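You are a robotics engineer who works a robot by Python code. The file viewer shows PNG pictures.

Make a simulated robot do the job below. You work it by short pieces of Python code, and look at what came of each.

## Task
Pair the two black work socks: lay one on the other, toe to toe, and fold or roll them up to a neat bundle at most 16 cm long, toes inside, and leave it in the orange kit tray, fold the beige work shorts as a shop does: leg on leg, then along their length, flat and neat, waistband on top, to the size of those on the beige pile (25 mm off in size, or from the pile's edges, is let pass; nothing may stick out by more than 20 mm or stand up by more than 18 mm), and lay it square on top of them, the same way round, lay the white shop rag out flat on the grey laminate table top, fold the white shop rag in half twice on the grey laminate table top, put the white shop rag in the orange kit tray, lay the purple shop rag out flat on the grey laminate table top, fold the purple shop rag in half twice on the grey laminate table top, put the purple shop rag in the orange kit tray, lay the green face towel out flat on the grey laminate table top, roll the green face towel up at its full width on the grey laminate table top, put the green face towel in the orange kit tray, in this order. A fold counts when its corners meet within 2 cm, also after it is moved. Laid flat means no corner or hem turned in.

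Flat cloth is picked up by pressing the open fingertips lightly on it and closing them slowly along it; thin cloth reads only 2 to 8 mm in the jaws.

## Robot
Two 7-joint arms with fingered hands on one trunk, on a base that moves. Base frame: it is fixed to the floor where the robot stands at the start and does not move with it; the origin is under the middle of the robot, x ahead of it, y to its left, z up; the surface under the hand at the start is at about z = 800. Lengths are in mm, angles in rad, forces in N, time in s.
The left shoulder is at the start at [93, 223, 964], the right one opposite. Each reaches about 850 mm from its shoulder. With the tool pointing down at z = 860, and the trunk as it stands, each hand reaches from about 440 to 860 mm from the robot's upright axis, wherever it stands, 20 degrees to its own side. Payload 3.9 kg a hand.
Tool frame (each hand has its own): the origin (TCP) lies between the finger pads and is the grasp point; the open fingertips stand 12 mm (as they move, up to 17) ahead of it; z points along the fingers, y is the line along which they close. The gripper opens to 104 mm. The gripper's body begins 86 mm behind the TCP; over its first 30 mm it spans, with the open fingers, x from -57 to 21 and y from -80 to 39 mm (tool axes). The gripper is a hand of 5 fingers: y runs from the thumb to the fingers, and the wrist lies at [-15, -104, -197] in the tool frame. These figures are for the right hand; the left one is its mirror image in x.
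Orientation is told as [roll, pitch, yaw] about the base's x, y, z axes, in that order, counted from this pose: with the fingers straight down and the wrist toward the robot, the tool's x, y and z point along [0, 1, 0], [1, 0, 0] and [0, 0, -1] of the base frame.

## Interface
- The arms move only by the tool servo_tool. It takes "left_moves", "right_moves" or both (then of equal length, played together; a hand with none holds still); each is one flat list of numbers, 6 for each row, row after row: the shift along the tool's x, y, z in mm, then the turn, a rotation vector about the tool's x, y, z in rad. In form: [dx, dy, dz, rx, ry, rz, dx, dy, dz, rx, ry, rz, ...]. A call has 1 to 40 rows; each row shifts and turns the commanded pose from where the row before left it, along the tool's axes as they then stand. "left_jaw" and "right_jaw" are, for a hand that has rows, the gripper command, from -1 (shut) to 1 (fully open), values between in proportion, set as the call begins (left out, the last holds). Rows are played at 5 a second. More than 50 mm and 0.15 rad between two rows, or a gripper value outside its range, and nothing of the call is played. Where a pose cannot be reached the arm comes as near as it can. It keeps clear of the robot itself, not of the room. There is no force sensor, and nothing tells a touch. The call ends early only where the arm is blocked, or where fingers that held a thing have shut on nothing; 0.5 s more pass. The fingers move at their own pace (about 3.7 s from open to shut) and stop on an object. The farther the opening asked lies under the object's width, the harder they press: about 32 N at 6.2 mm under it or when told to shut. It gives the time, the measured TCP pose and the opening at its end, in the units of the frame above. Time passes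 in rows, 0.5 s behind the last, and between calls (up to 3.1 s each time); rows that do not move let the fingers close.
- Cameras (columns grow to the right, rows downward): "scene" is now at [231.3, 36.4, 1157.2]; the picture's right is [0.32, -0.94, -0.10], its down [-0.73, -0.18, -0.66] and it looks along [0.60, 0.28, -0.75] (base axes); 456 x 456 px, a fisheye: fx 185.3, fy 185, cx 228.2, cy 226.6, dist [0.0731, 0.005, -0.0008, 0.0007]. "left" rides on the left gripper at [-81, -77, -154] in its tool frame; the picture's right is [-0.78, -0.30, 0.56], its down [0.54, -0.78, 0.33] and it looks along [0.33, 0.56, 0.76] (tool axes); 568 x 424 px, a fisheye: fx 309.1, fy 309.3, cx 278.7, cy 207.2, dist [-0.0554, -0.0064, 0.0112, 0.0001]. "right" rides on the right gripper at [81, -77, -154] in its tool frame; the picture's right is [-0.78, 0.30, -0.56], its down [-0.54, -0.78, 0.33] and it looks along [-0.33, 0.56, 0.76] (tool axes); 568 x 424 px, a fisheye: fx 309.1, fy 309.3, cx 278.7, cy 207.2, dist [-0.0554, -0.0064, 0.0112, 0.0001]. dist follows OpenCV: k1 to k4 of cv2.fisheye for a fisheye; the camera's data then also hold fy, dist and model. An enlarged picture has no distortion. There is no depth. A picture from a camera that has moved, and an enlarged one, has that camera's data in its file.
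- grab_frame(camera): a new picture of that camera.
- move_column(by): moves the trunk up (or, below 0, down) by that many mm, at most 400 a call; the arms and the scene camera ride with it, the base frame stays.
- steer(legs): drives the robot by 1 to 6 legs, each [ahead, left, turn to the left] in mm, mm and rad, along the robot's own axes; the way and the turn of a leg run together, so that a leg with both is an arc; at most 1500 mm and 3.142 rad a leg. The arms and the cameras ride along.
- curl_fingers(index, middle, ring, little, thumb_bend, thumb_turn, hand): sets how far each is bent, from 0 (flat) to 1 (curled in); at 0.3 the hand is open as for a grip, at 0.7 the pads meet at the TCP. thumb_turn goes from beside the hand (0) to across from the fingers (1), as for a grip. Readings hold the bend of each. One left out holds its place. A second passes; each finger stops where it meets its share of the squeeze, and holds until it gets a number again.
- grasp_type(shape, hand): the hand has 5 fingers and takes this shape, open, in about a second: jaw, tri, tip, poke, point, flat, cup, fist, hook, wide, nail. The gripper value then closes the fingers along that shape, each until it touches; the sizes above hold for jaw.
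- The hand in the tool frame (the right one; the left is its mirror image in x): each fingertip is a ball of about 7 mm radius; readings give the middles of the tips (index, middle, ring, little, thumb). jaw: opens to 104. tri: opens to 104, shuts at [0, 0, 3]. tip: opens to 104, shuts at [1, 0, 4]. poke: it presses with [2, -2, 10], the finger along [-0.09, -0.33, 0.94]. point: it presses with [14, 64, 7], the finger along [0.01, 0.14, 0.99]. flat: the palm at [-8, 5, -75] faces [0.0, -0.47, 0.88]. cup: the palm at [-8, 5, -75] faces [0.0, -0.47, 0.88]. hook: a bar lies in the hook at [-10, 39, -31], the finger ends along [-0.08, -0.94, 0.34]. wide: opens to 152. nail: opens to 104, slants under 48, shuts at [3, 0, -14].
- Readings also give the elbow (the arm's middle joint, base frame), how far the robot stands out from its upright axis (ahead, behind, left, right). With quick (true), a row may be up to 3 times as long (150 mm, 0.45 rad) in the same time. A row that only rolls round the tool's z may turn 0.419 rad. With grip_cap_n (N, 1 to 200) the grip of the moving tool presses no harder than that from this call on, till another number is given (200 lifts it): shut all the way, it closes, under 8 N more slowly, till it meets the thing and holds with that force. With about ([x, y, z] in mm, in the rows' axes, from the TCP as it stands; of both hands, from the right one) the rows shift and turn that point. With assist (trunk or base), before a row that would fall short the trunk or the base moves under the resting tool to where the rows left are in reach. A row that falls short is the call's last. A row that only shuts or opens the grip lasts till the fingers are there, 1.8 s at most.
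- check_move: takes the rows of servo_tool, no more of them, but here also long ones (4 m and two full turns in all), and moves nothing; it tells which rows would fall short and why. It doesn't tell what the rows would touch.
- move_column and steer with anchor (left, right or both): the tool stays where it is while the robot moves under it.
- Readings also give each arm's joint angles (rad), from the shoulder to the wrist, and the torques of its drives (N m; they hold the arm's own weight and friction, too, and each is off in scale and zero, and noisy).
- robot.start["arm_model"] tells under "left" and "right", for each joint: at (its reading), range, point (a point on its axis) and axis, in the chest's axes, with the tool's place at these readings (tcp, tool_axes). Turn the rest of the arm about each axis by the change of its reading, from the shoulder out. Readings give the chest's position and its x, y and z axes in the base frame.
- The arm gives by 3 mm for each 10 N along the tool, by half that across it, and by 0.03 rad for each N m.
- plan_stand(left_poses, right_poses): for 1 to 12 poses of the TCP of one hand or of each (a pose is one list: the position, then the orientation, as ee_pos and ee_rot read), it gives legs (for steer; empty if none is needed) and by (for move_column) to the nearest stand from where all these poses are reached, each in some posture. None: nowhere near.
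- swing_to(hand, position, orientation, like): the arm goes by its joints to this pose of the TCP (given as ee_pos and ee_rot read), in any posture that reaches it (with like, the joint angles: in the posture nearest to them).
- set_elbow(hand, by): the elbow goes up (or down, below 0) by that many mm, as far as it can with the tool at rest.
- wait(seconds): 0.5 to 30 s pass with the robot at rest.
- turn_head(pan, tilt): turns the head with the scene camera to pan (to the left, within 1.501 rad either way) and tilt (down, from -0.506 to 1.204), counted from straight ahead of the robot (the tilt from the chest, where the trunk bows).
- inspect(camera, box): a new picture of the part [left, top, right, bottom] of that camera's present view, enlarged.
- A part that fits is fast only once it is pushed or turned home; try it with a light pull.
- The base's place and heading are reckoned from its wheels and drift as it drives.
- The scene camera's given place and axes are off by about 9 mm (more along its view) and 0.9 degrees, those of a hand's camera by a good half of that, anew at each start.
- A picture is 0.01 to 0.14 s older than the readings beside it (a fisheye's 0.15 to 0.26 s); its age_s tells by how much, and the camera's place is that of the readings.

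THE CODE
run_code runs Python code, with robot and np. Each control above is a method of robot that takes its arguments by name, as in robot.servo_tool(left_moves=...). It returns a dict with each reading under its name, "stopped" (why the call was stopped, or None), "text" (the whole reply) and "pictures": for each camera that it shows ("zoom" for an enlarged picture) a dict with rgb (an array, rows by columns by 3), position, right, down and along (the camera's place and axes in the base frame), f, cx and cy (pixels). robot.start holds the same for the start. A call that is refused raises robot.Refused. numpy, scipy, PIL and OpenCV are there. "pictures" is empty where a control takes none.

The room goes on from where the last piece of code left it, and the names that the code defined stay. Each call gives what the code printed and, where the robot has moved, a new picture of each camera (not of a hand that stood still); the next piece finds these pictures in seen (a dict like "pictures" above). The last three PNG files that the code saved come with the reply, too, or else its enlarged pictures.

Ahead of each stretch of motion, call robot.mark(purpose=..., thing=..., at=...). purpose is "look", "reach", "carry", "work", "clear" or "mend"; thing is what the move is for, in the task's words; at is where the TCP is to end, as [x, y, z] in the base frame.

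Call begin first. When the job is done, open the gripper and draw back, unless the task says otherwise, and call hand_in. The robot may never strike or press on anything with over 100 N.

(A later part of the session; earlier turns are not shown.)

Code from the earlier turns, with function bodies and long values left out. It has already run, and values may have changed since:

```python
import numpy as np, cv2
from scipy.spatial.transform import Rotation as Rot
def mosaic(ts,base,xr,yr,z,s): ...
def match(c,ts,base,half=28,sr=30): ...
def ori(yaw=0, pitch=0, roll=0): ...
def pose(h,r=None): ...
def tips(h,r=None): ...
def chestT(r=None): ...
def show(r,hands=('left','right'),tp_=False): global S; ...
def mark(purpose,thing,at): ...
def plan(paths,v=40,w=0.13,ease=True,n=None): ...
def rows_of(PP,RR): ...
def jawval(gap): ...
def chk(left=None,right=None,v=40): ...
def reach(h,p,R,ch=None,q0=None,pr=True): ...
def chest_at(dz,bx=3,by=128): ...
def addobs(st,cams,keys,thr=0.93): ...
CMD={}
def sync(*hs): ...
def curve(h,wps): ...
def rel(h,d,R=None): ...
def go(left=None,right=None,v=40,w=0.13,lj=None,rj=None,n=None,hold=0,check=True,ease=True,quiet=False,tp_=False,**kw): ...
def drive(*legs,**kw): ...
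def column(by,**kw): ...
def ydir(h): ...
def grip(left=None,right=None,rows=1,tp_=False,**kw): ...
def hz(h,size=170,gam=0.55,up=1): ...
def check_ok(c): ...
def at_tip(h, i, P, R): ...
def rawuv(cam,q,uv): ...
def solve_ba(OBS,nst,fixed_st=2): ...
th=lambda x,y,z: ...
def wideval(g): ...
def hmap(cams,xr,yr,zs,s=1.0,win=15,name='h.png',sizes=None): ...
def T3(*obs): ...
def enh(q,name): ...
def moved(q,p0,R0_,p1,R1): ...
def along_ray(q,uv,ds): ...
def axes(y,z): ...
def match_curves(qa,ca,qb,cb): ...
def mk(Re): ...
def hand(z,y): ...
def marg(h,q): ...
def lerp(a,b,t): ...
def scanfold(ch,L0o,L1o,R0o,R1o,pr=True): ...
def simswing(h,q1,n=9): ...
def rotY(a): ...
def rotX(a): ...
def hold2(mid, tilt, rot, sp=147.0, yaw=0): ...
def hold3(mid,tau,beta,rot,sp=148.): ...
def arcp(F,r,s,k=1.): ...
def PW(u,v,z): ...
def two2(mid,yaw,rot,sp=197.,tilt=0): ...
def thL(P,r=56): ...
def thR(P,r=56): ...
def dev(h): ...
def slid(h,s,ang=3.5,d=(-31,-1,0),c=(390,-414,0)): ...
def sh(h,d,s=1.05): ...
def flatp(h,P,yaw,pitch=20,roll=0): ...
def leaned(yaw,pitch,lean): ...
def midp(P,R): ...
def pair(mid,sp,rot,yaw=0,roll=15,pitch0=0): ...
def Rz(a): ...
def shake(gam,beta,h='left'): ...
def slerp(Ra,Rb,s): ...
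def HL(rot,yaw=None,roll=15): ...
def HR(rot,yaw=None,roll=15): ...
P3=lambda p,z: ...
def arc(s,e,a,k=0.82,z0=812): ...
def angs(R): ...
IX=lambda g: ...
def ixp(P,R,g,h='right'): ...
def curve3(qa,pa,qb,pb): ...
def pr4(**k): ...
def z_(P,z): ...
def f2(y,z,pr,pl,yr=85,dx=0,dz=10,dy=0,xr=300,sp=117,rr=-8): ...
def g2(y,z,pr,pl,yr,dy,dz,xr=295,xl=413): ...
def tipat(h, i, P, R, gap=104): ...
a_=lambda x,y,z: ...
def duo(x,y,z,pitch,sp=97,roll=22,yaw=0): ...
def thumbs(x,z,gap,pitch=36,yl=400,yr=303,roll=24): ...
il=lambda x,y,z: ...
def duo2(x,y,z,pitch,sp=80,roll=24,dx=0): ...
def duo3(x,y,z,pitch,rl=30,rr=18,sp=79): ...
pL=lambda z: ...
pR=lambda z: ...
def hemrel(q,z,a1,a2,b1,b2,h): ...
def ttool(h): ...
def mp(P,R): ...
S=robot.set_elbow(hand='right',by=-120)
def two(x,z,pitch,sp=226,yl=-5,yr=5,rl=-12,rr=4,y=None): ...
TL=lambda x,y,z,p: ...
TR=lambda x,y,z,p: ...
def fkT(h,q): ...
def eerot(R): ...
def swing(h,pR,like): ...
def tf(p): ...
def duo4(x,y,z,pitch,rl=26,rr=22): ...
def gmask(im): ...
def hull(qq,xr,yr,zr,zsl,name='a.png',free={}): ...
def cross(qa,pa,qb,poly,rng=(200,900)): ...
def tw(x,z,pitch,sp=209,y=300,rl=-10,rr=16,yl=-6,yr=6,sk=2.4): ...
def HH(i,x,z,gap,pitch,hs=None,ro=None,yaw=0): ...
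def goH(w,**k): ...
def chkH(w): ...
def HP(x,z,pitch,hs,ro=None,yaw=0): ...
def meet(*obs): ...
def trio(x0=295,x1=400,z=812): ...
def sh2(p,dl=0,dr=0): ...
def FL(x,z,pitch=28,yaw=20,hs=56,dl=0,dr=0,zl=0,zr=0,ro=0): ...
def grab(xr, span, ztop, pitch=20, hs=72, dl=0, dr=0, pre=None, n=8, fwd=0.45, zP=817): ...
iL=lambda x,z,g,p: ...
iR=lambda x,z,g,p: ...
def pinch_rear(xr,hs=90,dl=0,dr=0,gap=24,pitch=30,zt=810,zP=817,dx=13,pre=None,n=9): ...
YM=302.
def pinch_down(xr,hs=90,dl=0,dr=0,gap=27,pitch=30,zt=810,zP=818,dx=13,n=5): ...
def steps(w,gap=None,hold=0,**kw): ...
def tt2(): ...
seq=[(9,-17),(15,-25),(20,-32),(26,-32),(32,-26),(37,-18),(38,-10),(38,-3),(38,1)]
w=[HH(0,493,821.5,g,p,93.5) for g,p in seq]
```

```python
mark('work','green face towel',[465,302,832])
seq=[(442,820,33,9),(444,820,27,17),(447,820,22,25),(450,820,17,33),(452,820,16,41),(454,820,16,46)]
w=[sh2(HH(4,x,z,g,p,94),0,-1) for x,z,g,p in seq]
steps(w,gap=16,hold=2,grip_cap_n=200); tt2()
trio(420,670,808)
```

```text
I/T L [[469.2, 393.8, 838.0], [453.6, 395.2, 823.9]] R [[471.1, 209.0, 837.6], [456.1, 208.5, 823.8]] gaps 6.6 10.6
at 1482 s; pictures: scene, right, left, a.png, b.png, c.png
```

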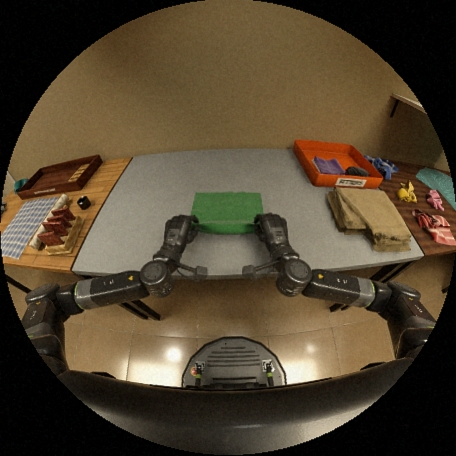

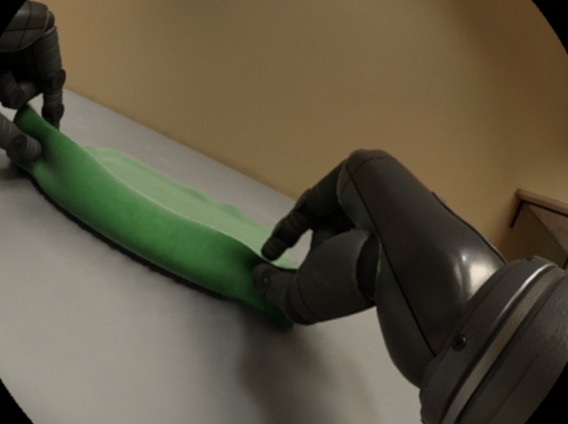

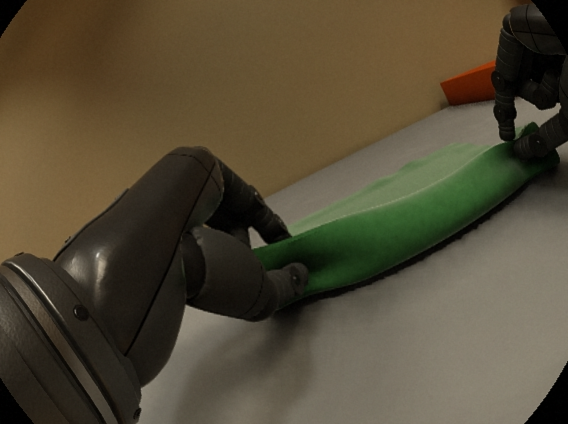

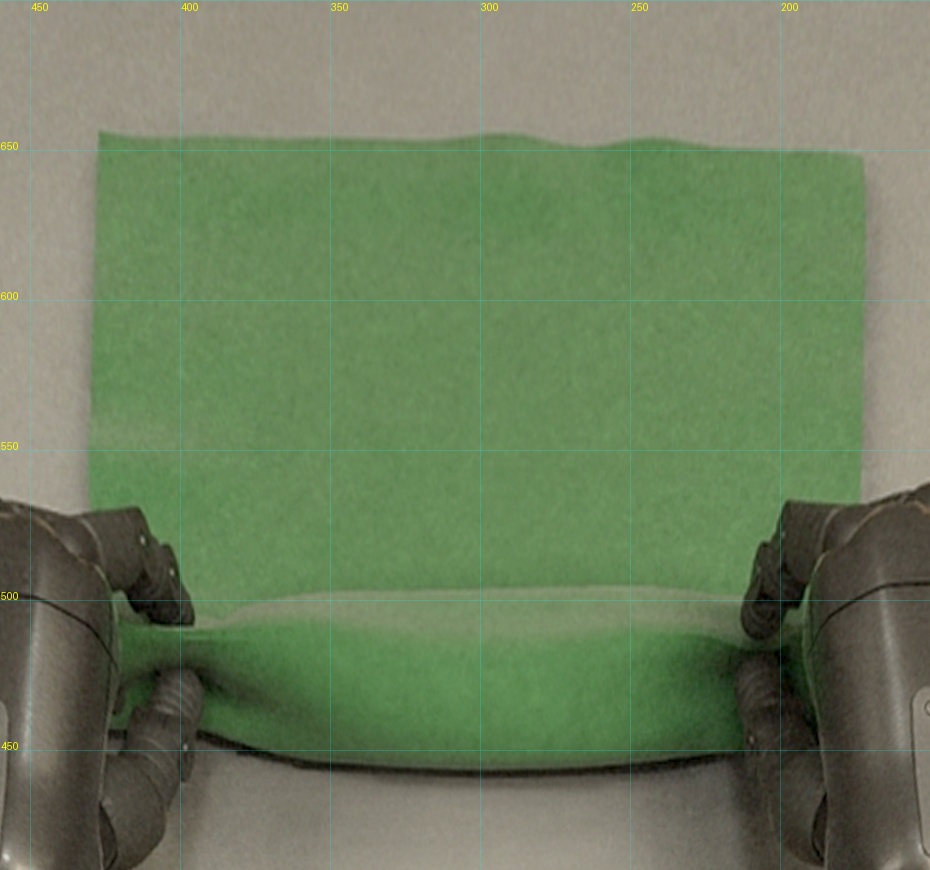

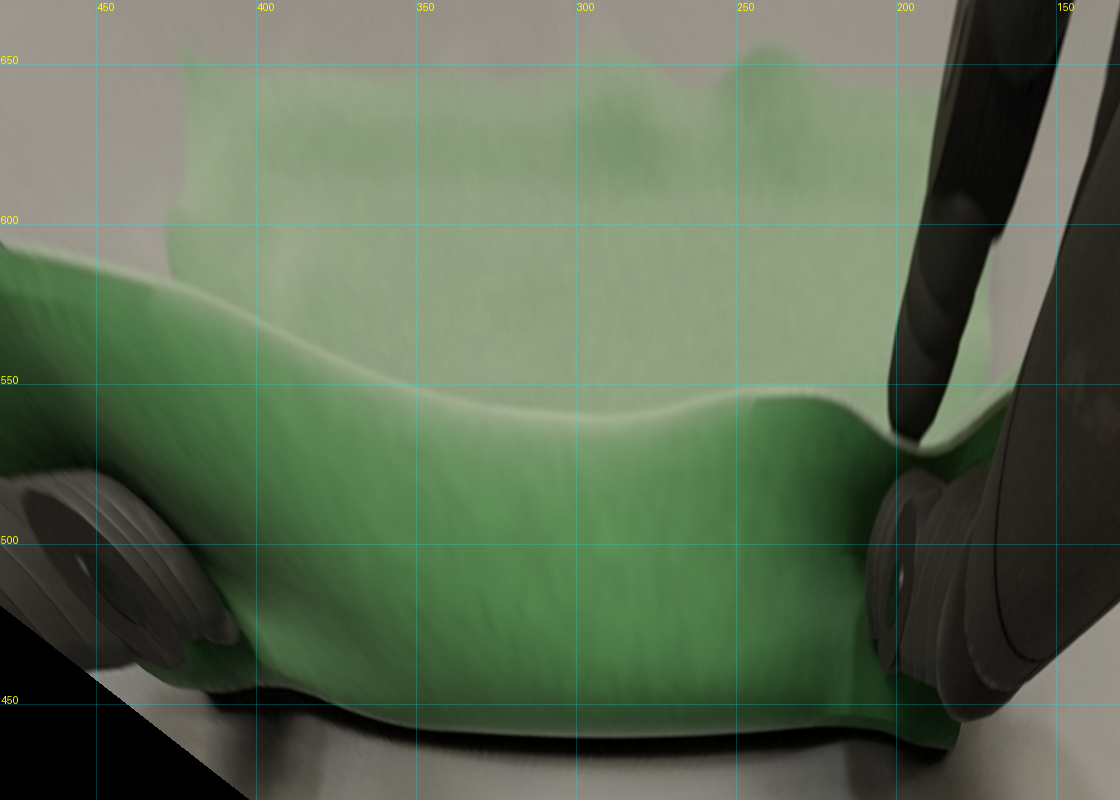

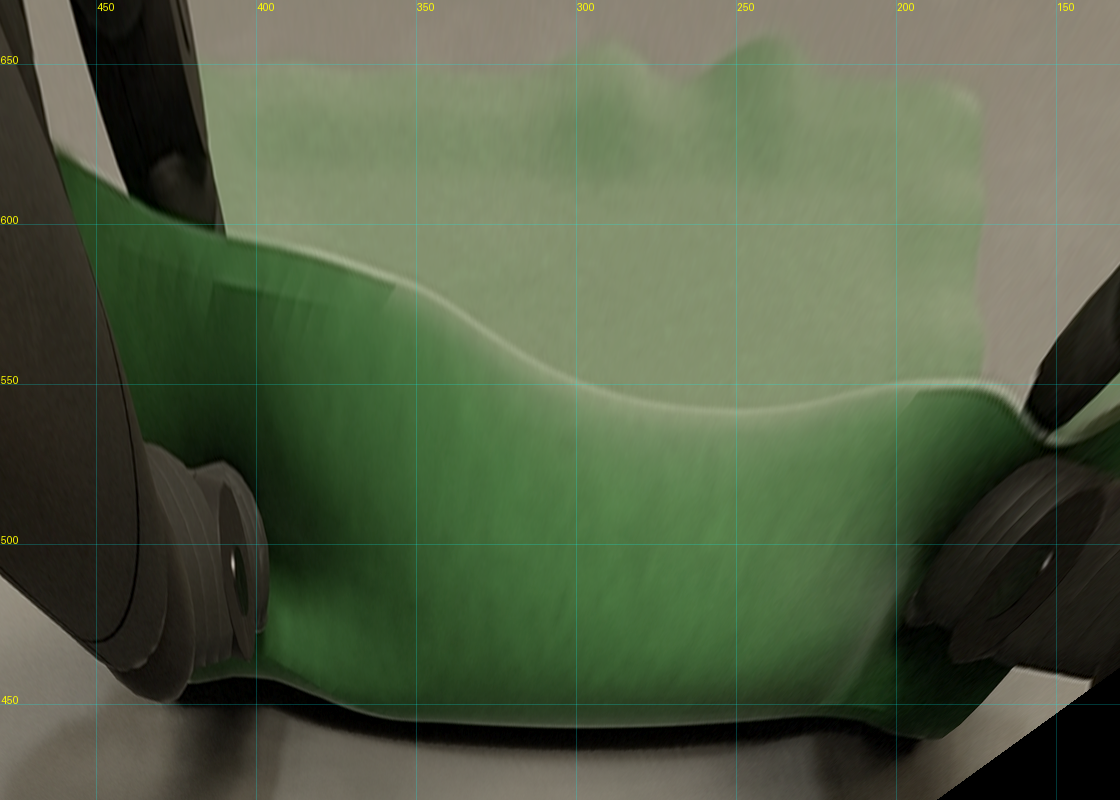

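```python
mark('work','green face towel',[482,302,842])
goH([HP(476,837,36,95)],n=3,hold=1,quiet=True); tt2()
tl=tips('left')[4]; tr=tips('right')[4]; xt=(tl[0]+tr[0])/2; zt=(tl[2]+tr[2])/2
seq=[(13,40),(19,44),(24,46),(30,46),(32,46)]
w=[HH(4,xt+0.5,zt-1,g,p,94) for g,p in seq]
steps(w,gap=32,hold=3,grip_cap_n=200); tt2()
trio(420,670,808)
```

```text
I/T L [[482.3, 395.6, 842.9], [464.5, 396.9, 831.7]] R [[489.0, 207.6, 846.3], [464.3, 206.8, 828.6]] gaps 6.3 14.5
I/T L [[495.3, 395.7, 861.3], [461.7, 395.5, 828.1]] R [[499.6, 209.3, 861.2], [466.4, 208.8, 828.6]] gaps 30.1 30.2
at 1485 s; pictures: scene, right, left, a.png, b.png, c.png
```

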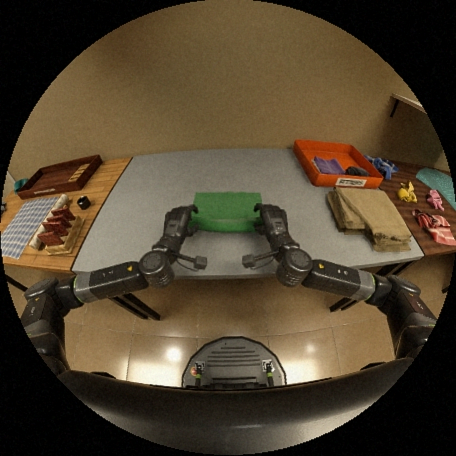

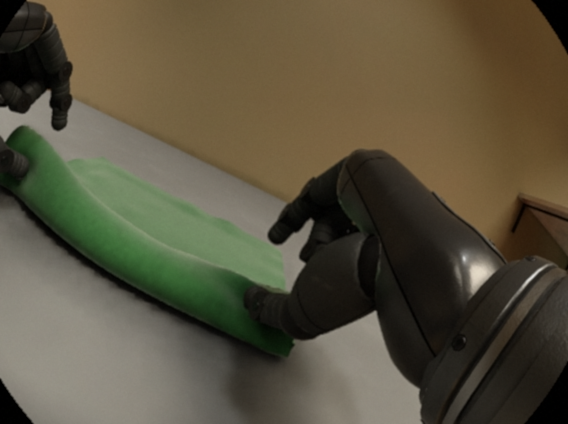

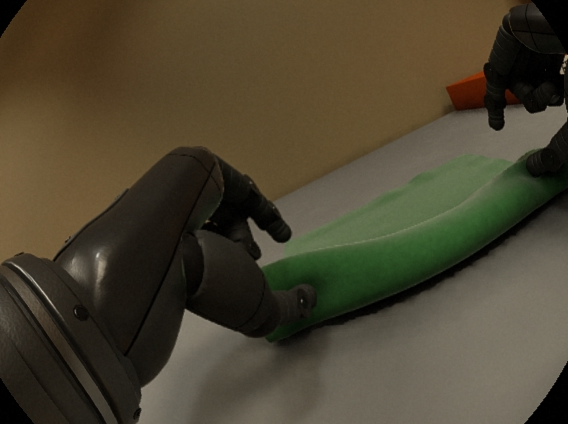

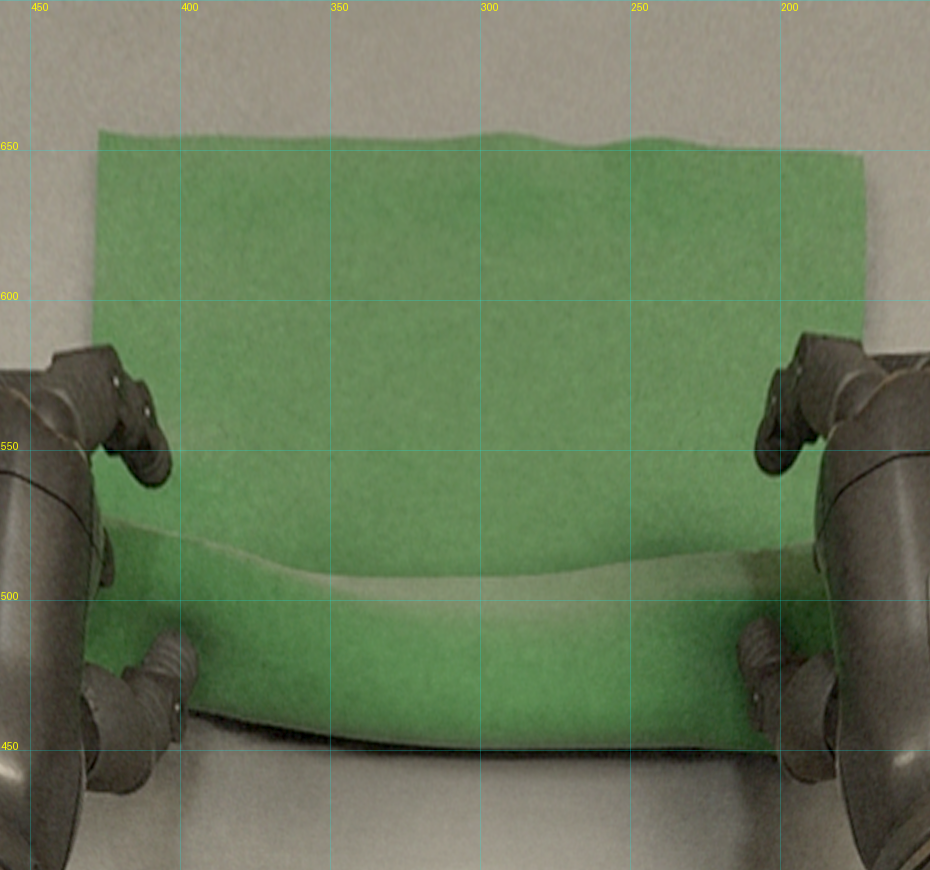

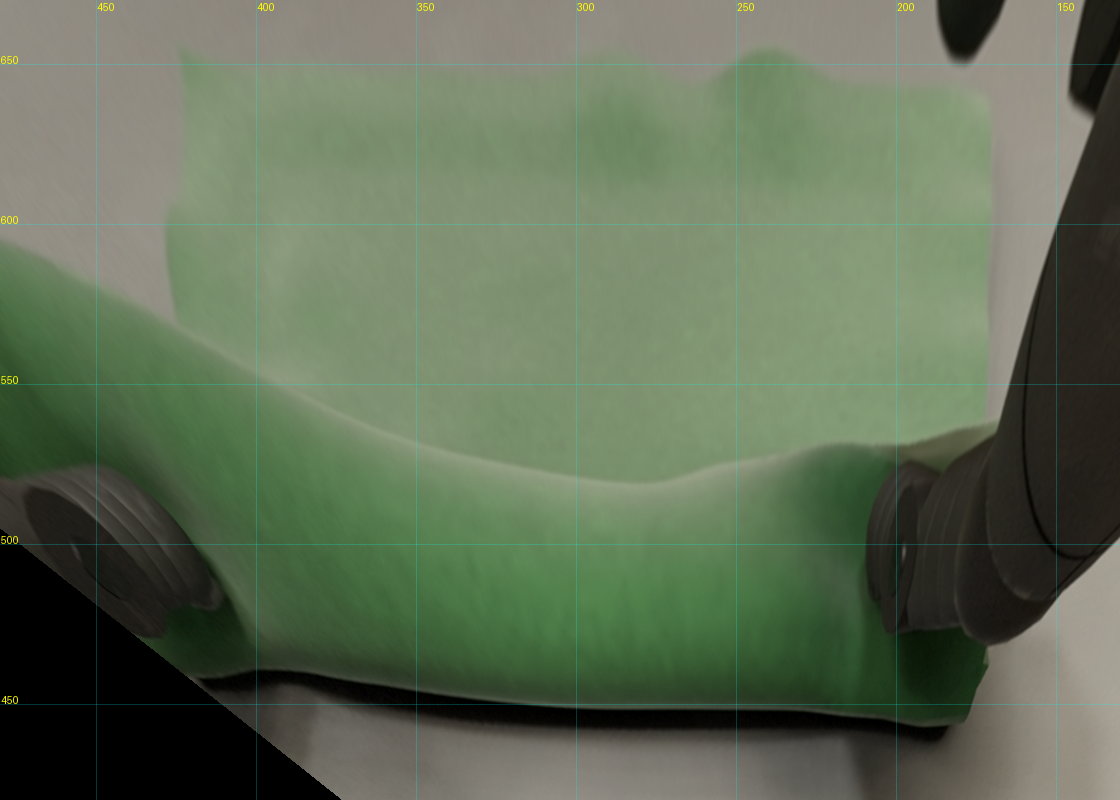

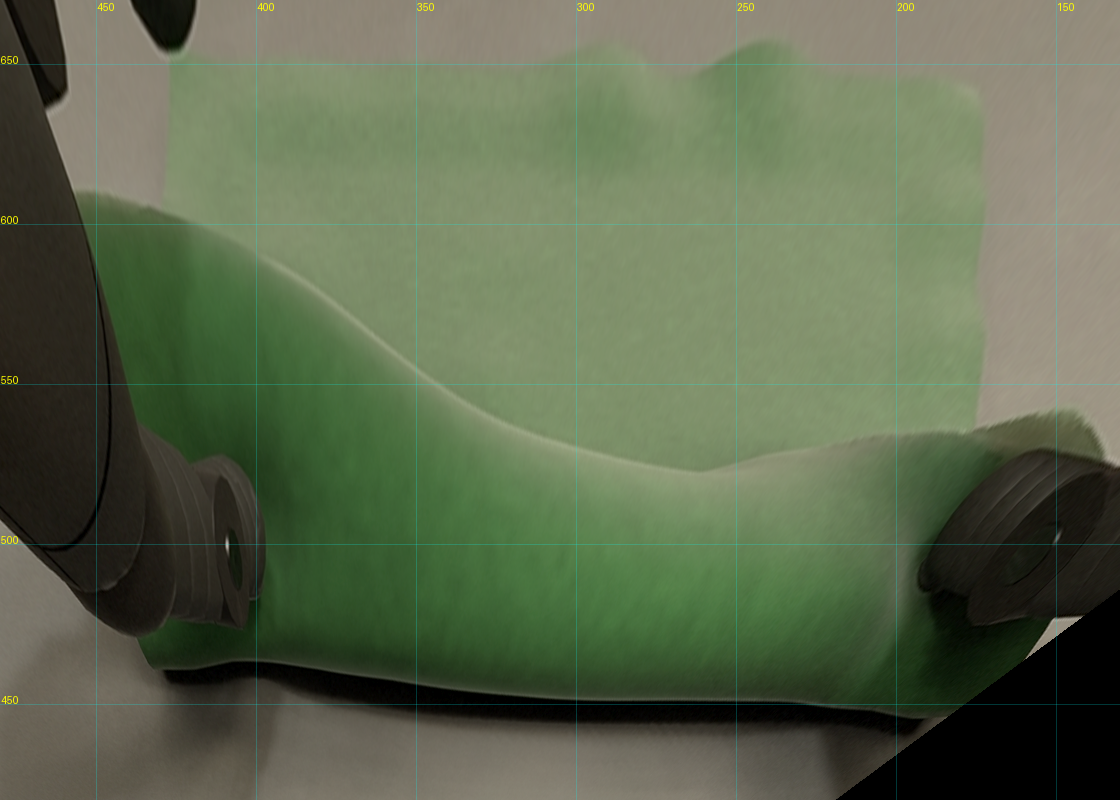

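```python
mark('work','green face towel',[480,302,831])
seq=[(465,828,26,50),(465,828,20,50),(466,828.5,15,50),(467,829,9,50),(468,829.5,5,46),(469,830,4,38),(470,830,4,30),(471,830,4,22),(472,830,4,14),(473,830,4,6),(473,831,4,-2)]
w=[HH(4,x,z,g,p,94) for x,z,g,p in seq]
steps(w,gap=4,hold=2,grip_cap_n=200); tt2()
trio(420,560,812)
```

```text
I/T L [[488.5, 394.5, 830.4], [470.0, 396.2, 831.6]] R [[492.2, 208.2, 829.3], [474.2, 208.9, 830.5]] gaps 3.6 3.3
at 1488 s; pictures: scene, right, left, a.png, b.png, c.png
```

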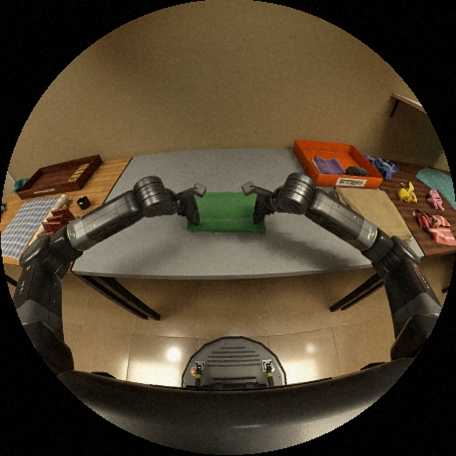

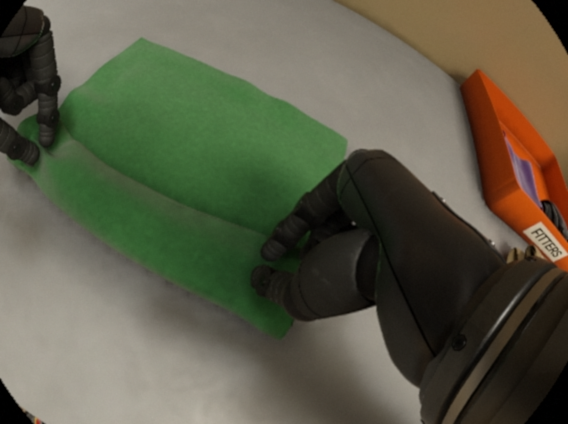

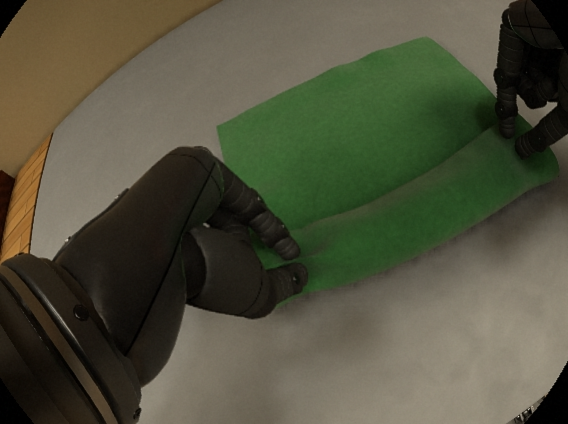

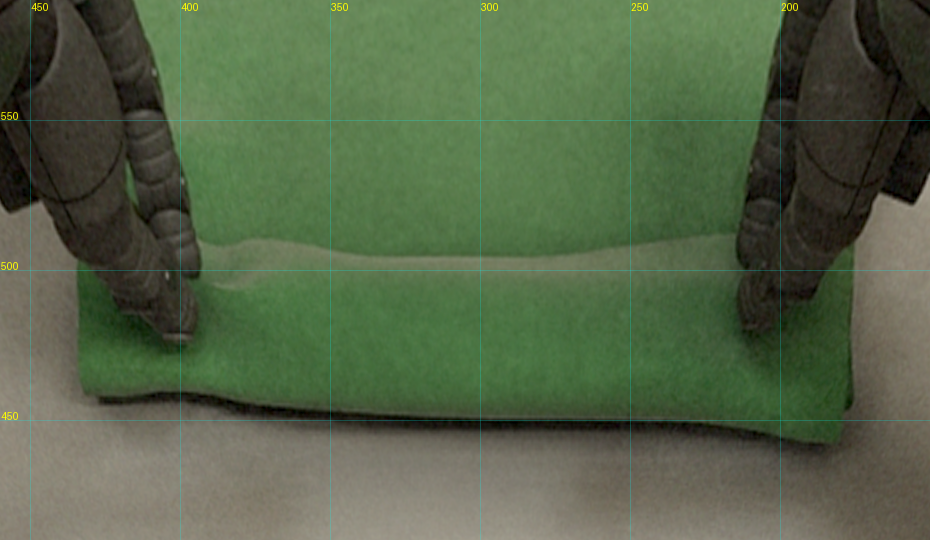

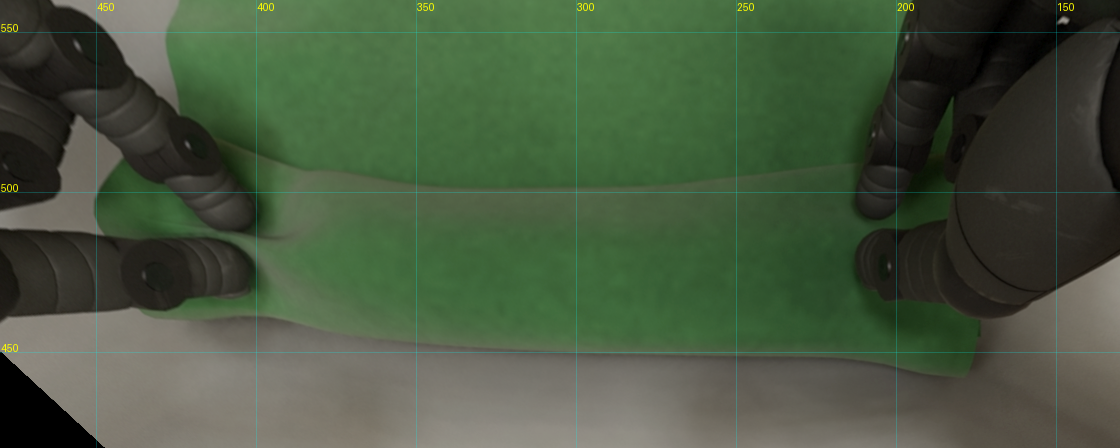

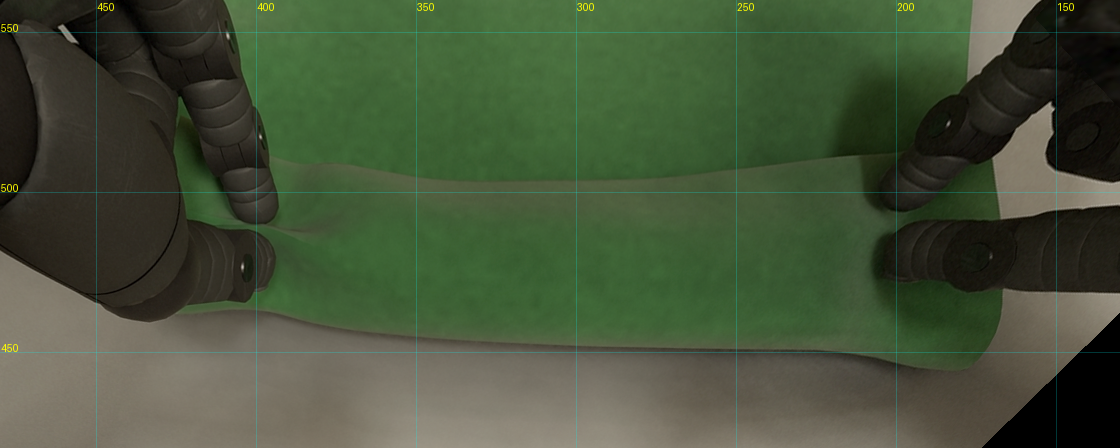

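```python
def H1(h,i,x,z,gap,pitch,hs=94,ro=14,yaw=0):
    sg=1 if h=='left' else -1
    R=ori(-sg*yaw,pitch,-sg*ro)
    t=np.array([0,gap/2+7,4.]) if i==0 else np.array([0,-(gap/2+7),3.])
    return (np.array([x,YM+sg*hs,z])-R@t,R)
def steps2(L,Rr_,gl=None,gr=None,hold=0,**kw):
    a={}
    if gl is not None: a['left_jaw']=jawval(gl)
    if gr is not None: a['right_jaw']=jawval(gr)
    return steps(list(zip(L,Rr_)),None,hold,**a,**kw)
mark('work','green face towel',[468,302,820])
# first a light press with the index tips, thumbs tipping up
L=[H1('left',0,489,z,4,p,93) for z,p in [(828,-10),(826,-18),(825,-26)]]
Rq_=[H1('right',0,492,z,4,p,94) for z,p in [(826,-10),(823,-18),(822,-26)]]
steps2(L,Rq_)
L=[H1('left',0,x,z,g,p,93) for x,z,g,p in [(489,825,10,-33),(489,825,15,-35),(489,825,21,-32),(489,825,26,-26),(489,825,32,-19),(489,825,32,-11),(490,825,32,-3),(491,825,32,5),(493,825,32,10),(495,825,32,11),(497,825,32,11)]]
Rq_=[H1('right',0,x,z,g,p,94) for x,z,g,p in [(492,822,10,-31),(492,822,15,-31),(492,822,21,-28),(492,822,26,-24),(492,822,32,-20),(492,822,37,-15),(492,822,43,-9),(492,822,46,-2),(493,822,46,4),(495,822,46,7),(498,822,46,8)]]
steps2(L,Rq_,32,46,hold=1,grip_cap_n=200); tt2()
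trio(420,560,812)
```

```text
I/T L [[497.5, 394.6, 825.6], [450.4, 395.8, 817.0]] R [[497.8, 208.2, 820.9], [435.9, 206.9, 813.2]] gaps 32.5 46.8
at 1492 s; pictures: scene, right, left, a.png, b.png, c.png
```

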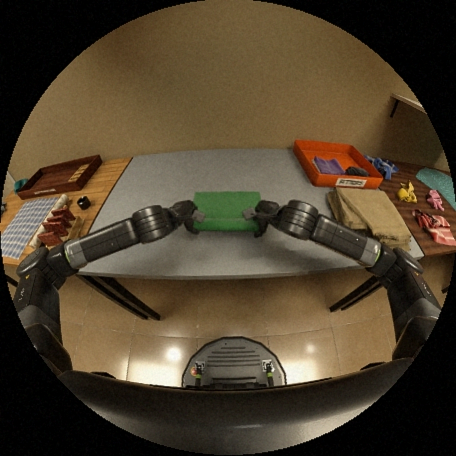

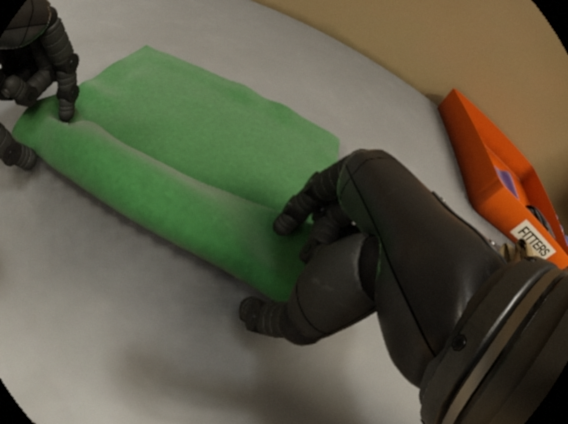

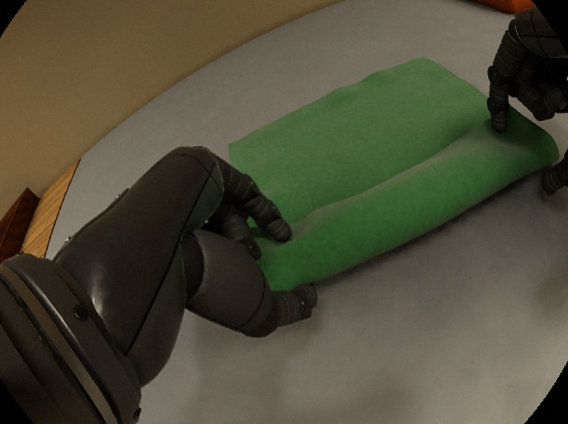

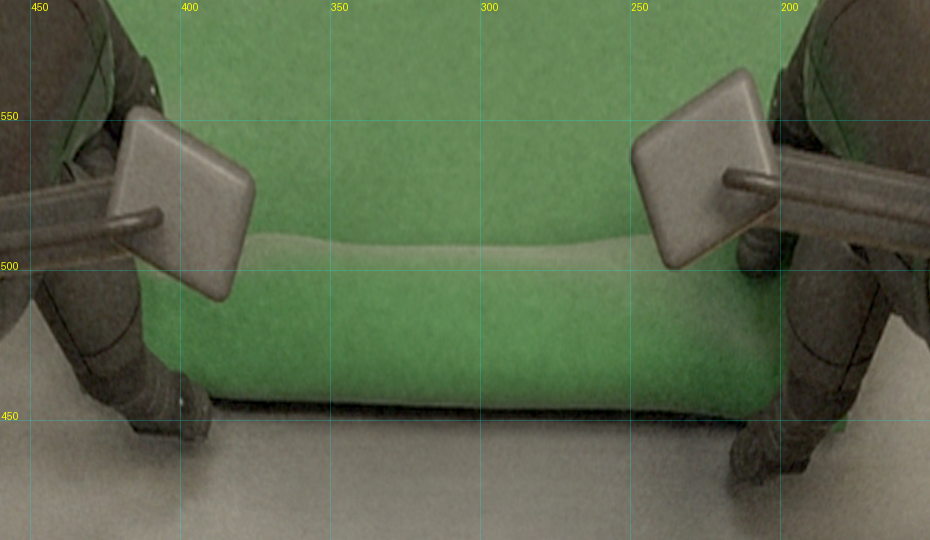

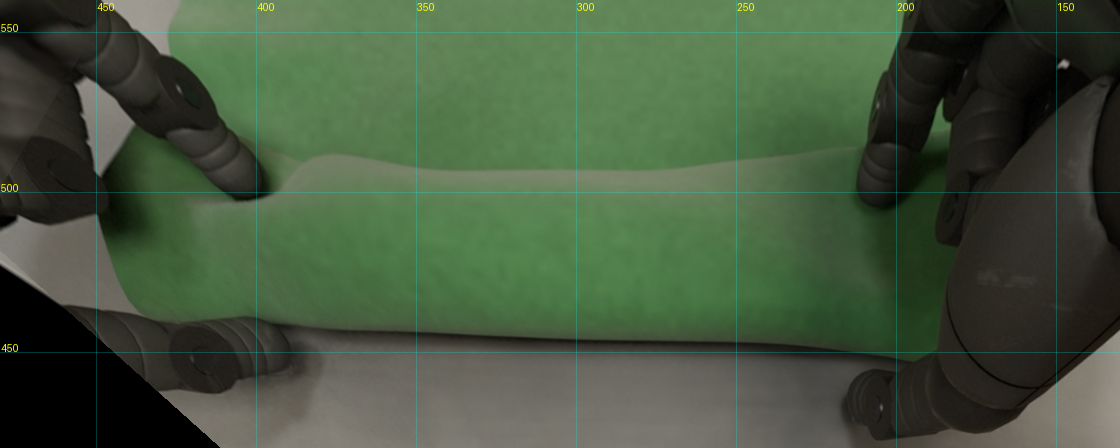

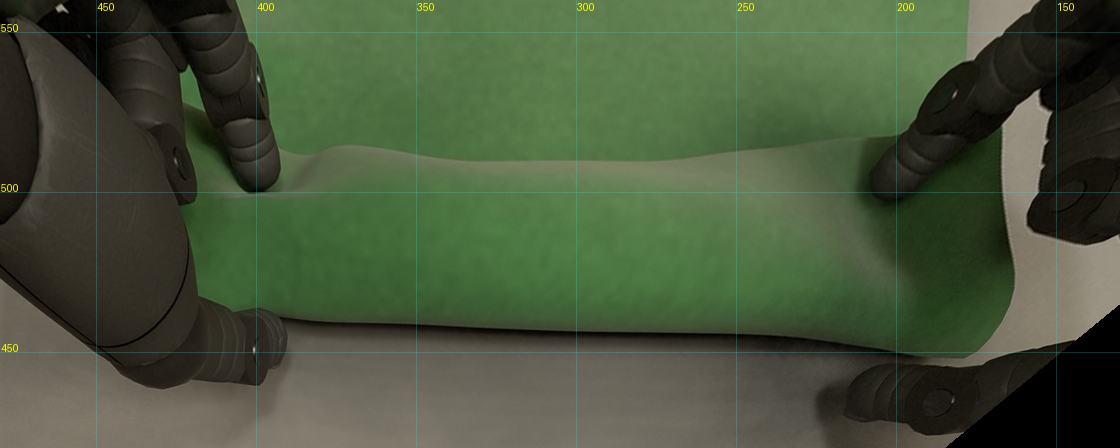

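```python
mark('work','green face towel',[485,302,815])
L=[H1('left',4,x,z,32,p,94) for x,z,p in [(452,817,12),(454,817,19),(454,817,27)]]
Rq_=[H1('right',4,x,z,46,p,95) for x,z,p in [(440,813.5,8),(443,814,14),(443,814,22)]]
steps2(L,Rq_)
L=[H1('left',4,454,817,g,p,94) for g,p in [(38,26),(43,24),(49,20),(54,14),(54,8),(54,2),(54,-2.5)]]
Rq_=[H1('right',4,443,814,g,p,95) for g,p in [(52,21),(57,19),(63,16),(68,12),(72,8),(72,3),(72,0)]]
steps2(L,Rq_,54,72,hold=2,grip_cap_n=200); tt2()
print(S['left_bend'],S['right_bend'])
trio(420,560,812)
```

```text
I/T L [[521.8, 395.2, 813.8], [452.5, 395.2, 817.4]] R [[523.4, 207.7, 812.2], [447.5, 206.5, 813.2]] gaps 51.5 65.8
[0.49, 0.93, 0.95, 0.97, 0.5, 1.0] [0.46, 0.93, 0.96, 0.97, 0.44, 1.0]
at 1495 s; pictures: scene, right, left, a.png, b.png, c.png
```

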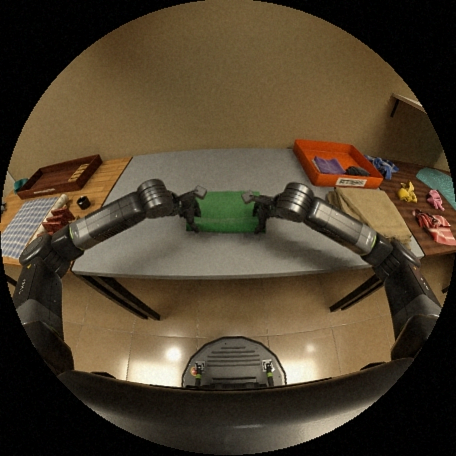

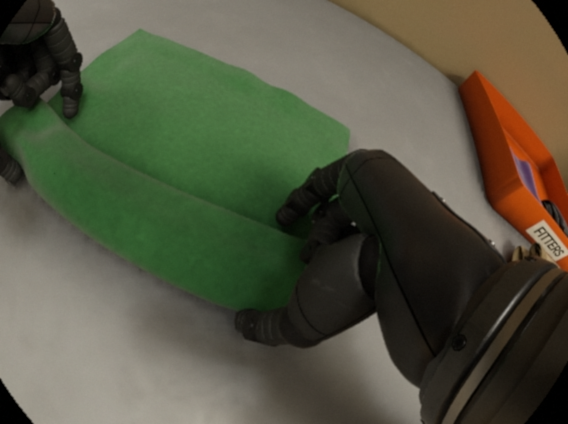

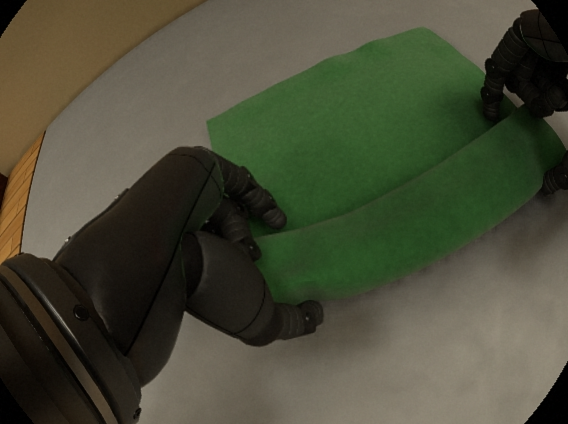

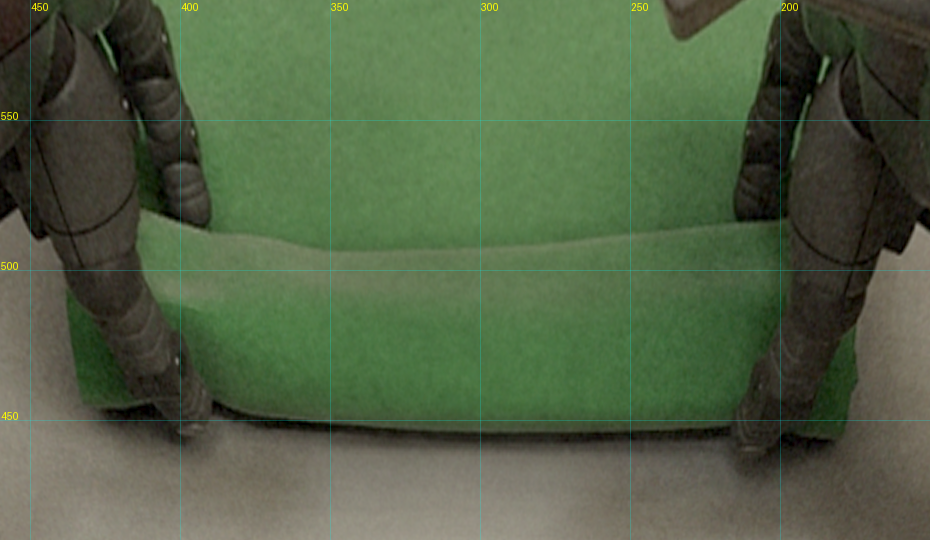

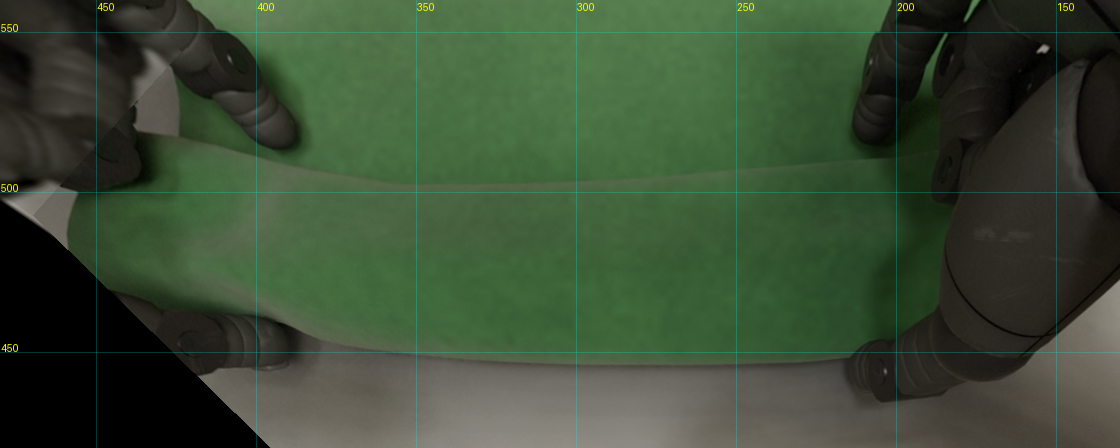

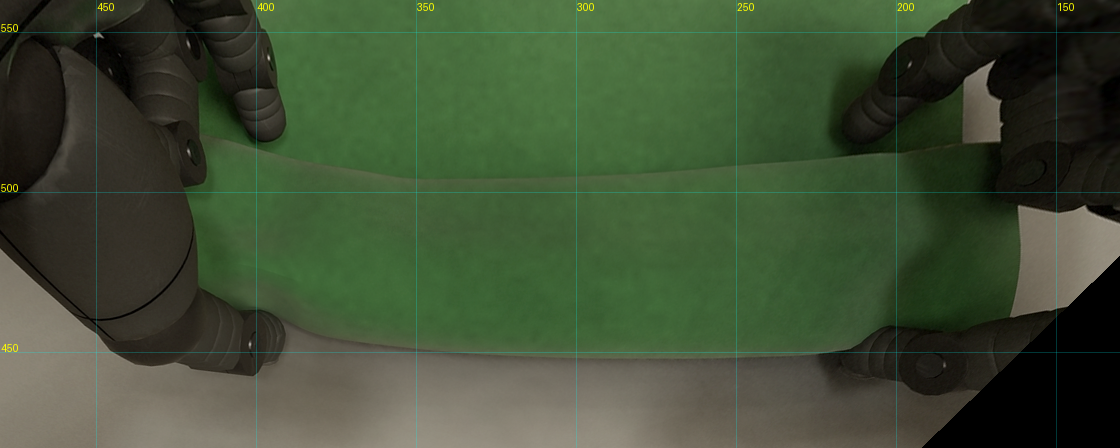

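```python
mark('work','green face towel',[485,302,815])
r=robot.curl_fingers(index=0.70,hand='right'); S=r
r=robot.curl_fingers(index=0.67,hand='left'); S=r
tt2(); print(S['left_bend'],S['right_bend'],S['left_fingertips'][0],S['right_fingertips'][0])
trio(420,670,812)
```

```text
I/T L [[499.1, 389.8, 814.9], [452.5, 395.2, 817.3]] R [[494.1, 213.2, 813.4], [441.5, 207.6, 813.6]] gaps 31.4 37.8
[0.67, 0.93, 0.95, 0.97, 0.5, 1.0] [0.68, 0.93, 0.95, 0.96, 0.44, 0.99] [-5.5, 11.6, 4.5] [5.9, 8.5, 4.9]
at 1498 s; pictures: scene, right, left, a.png, b.png, c.png
```

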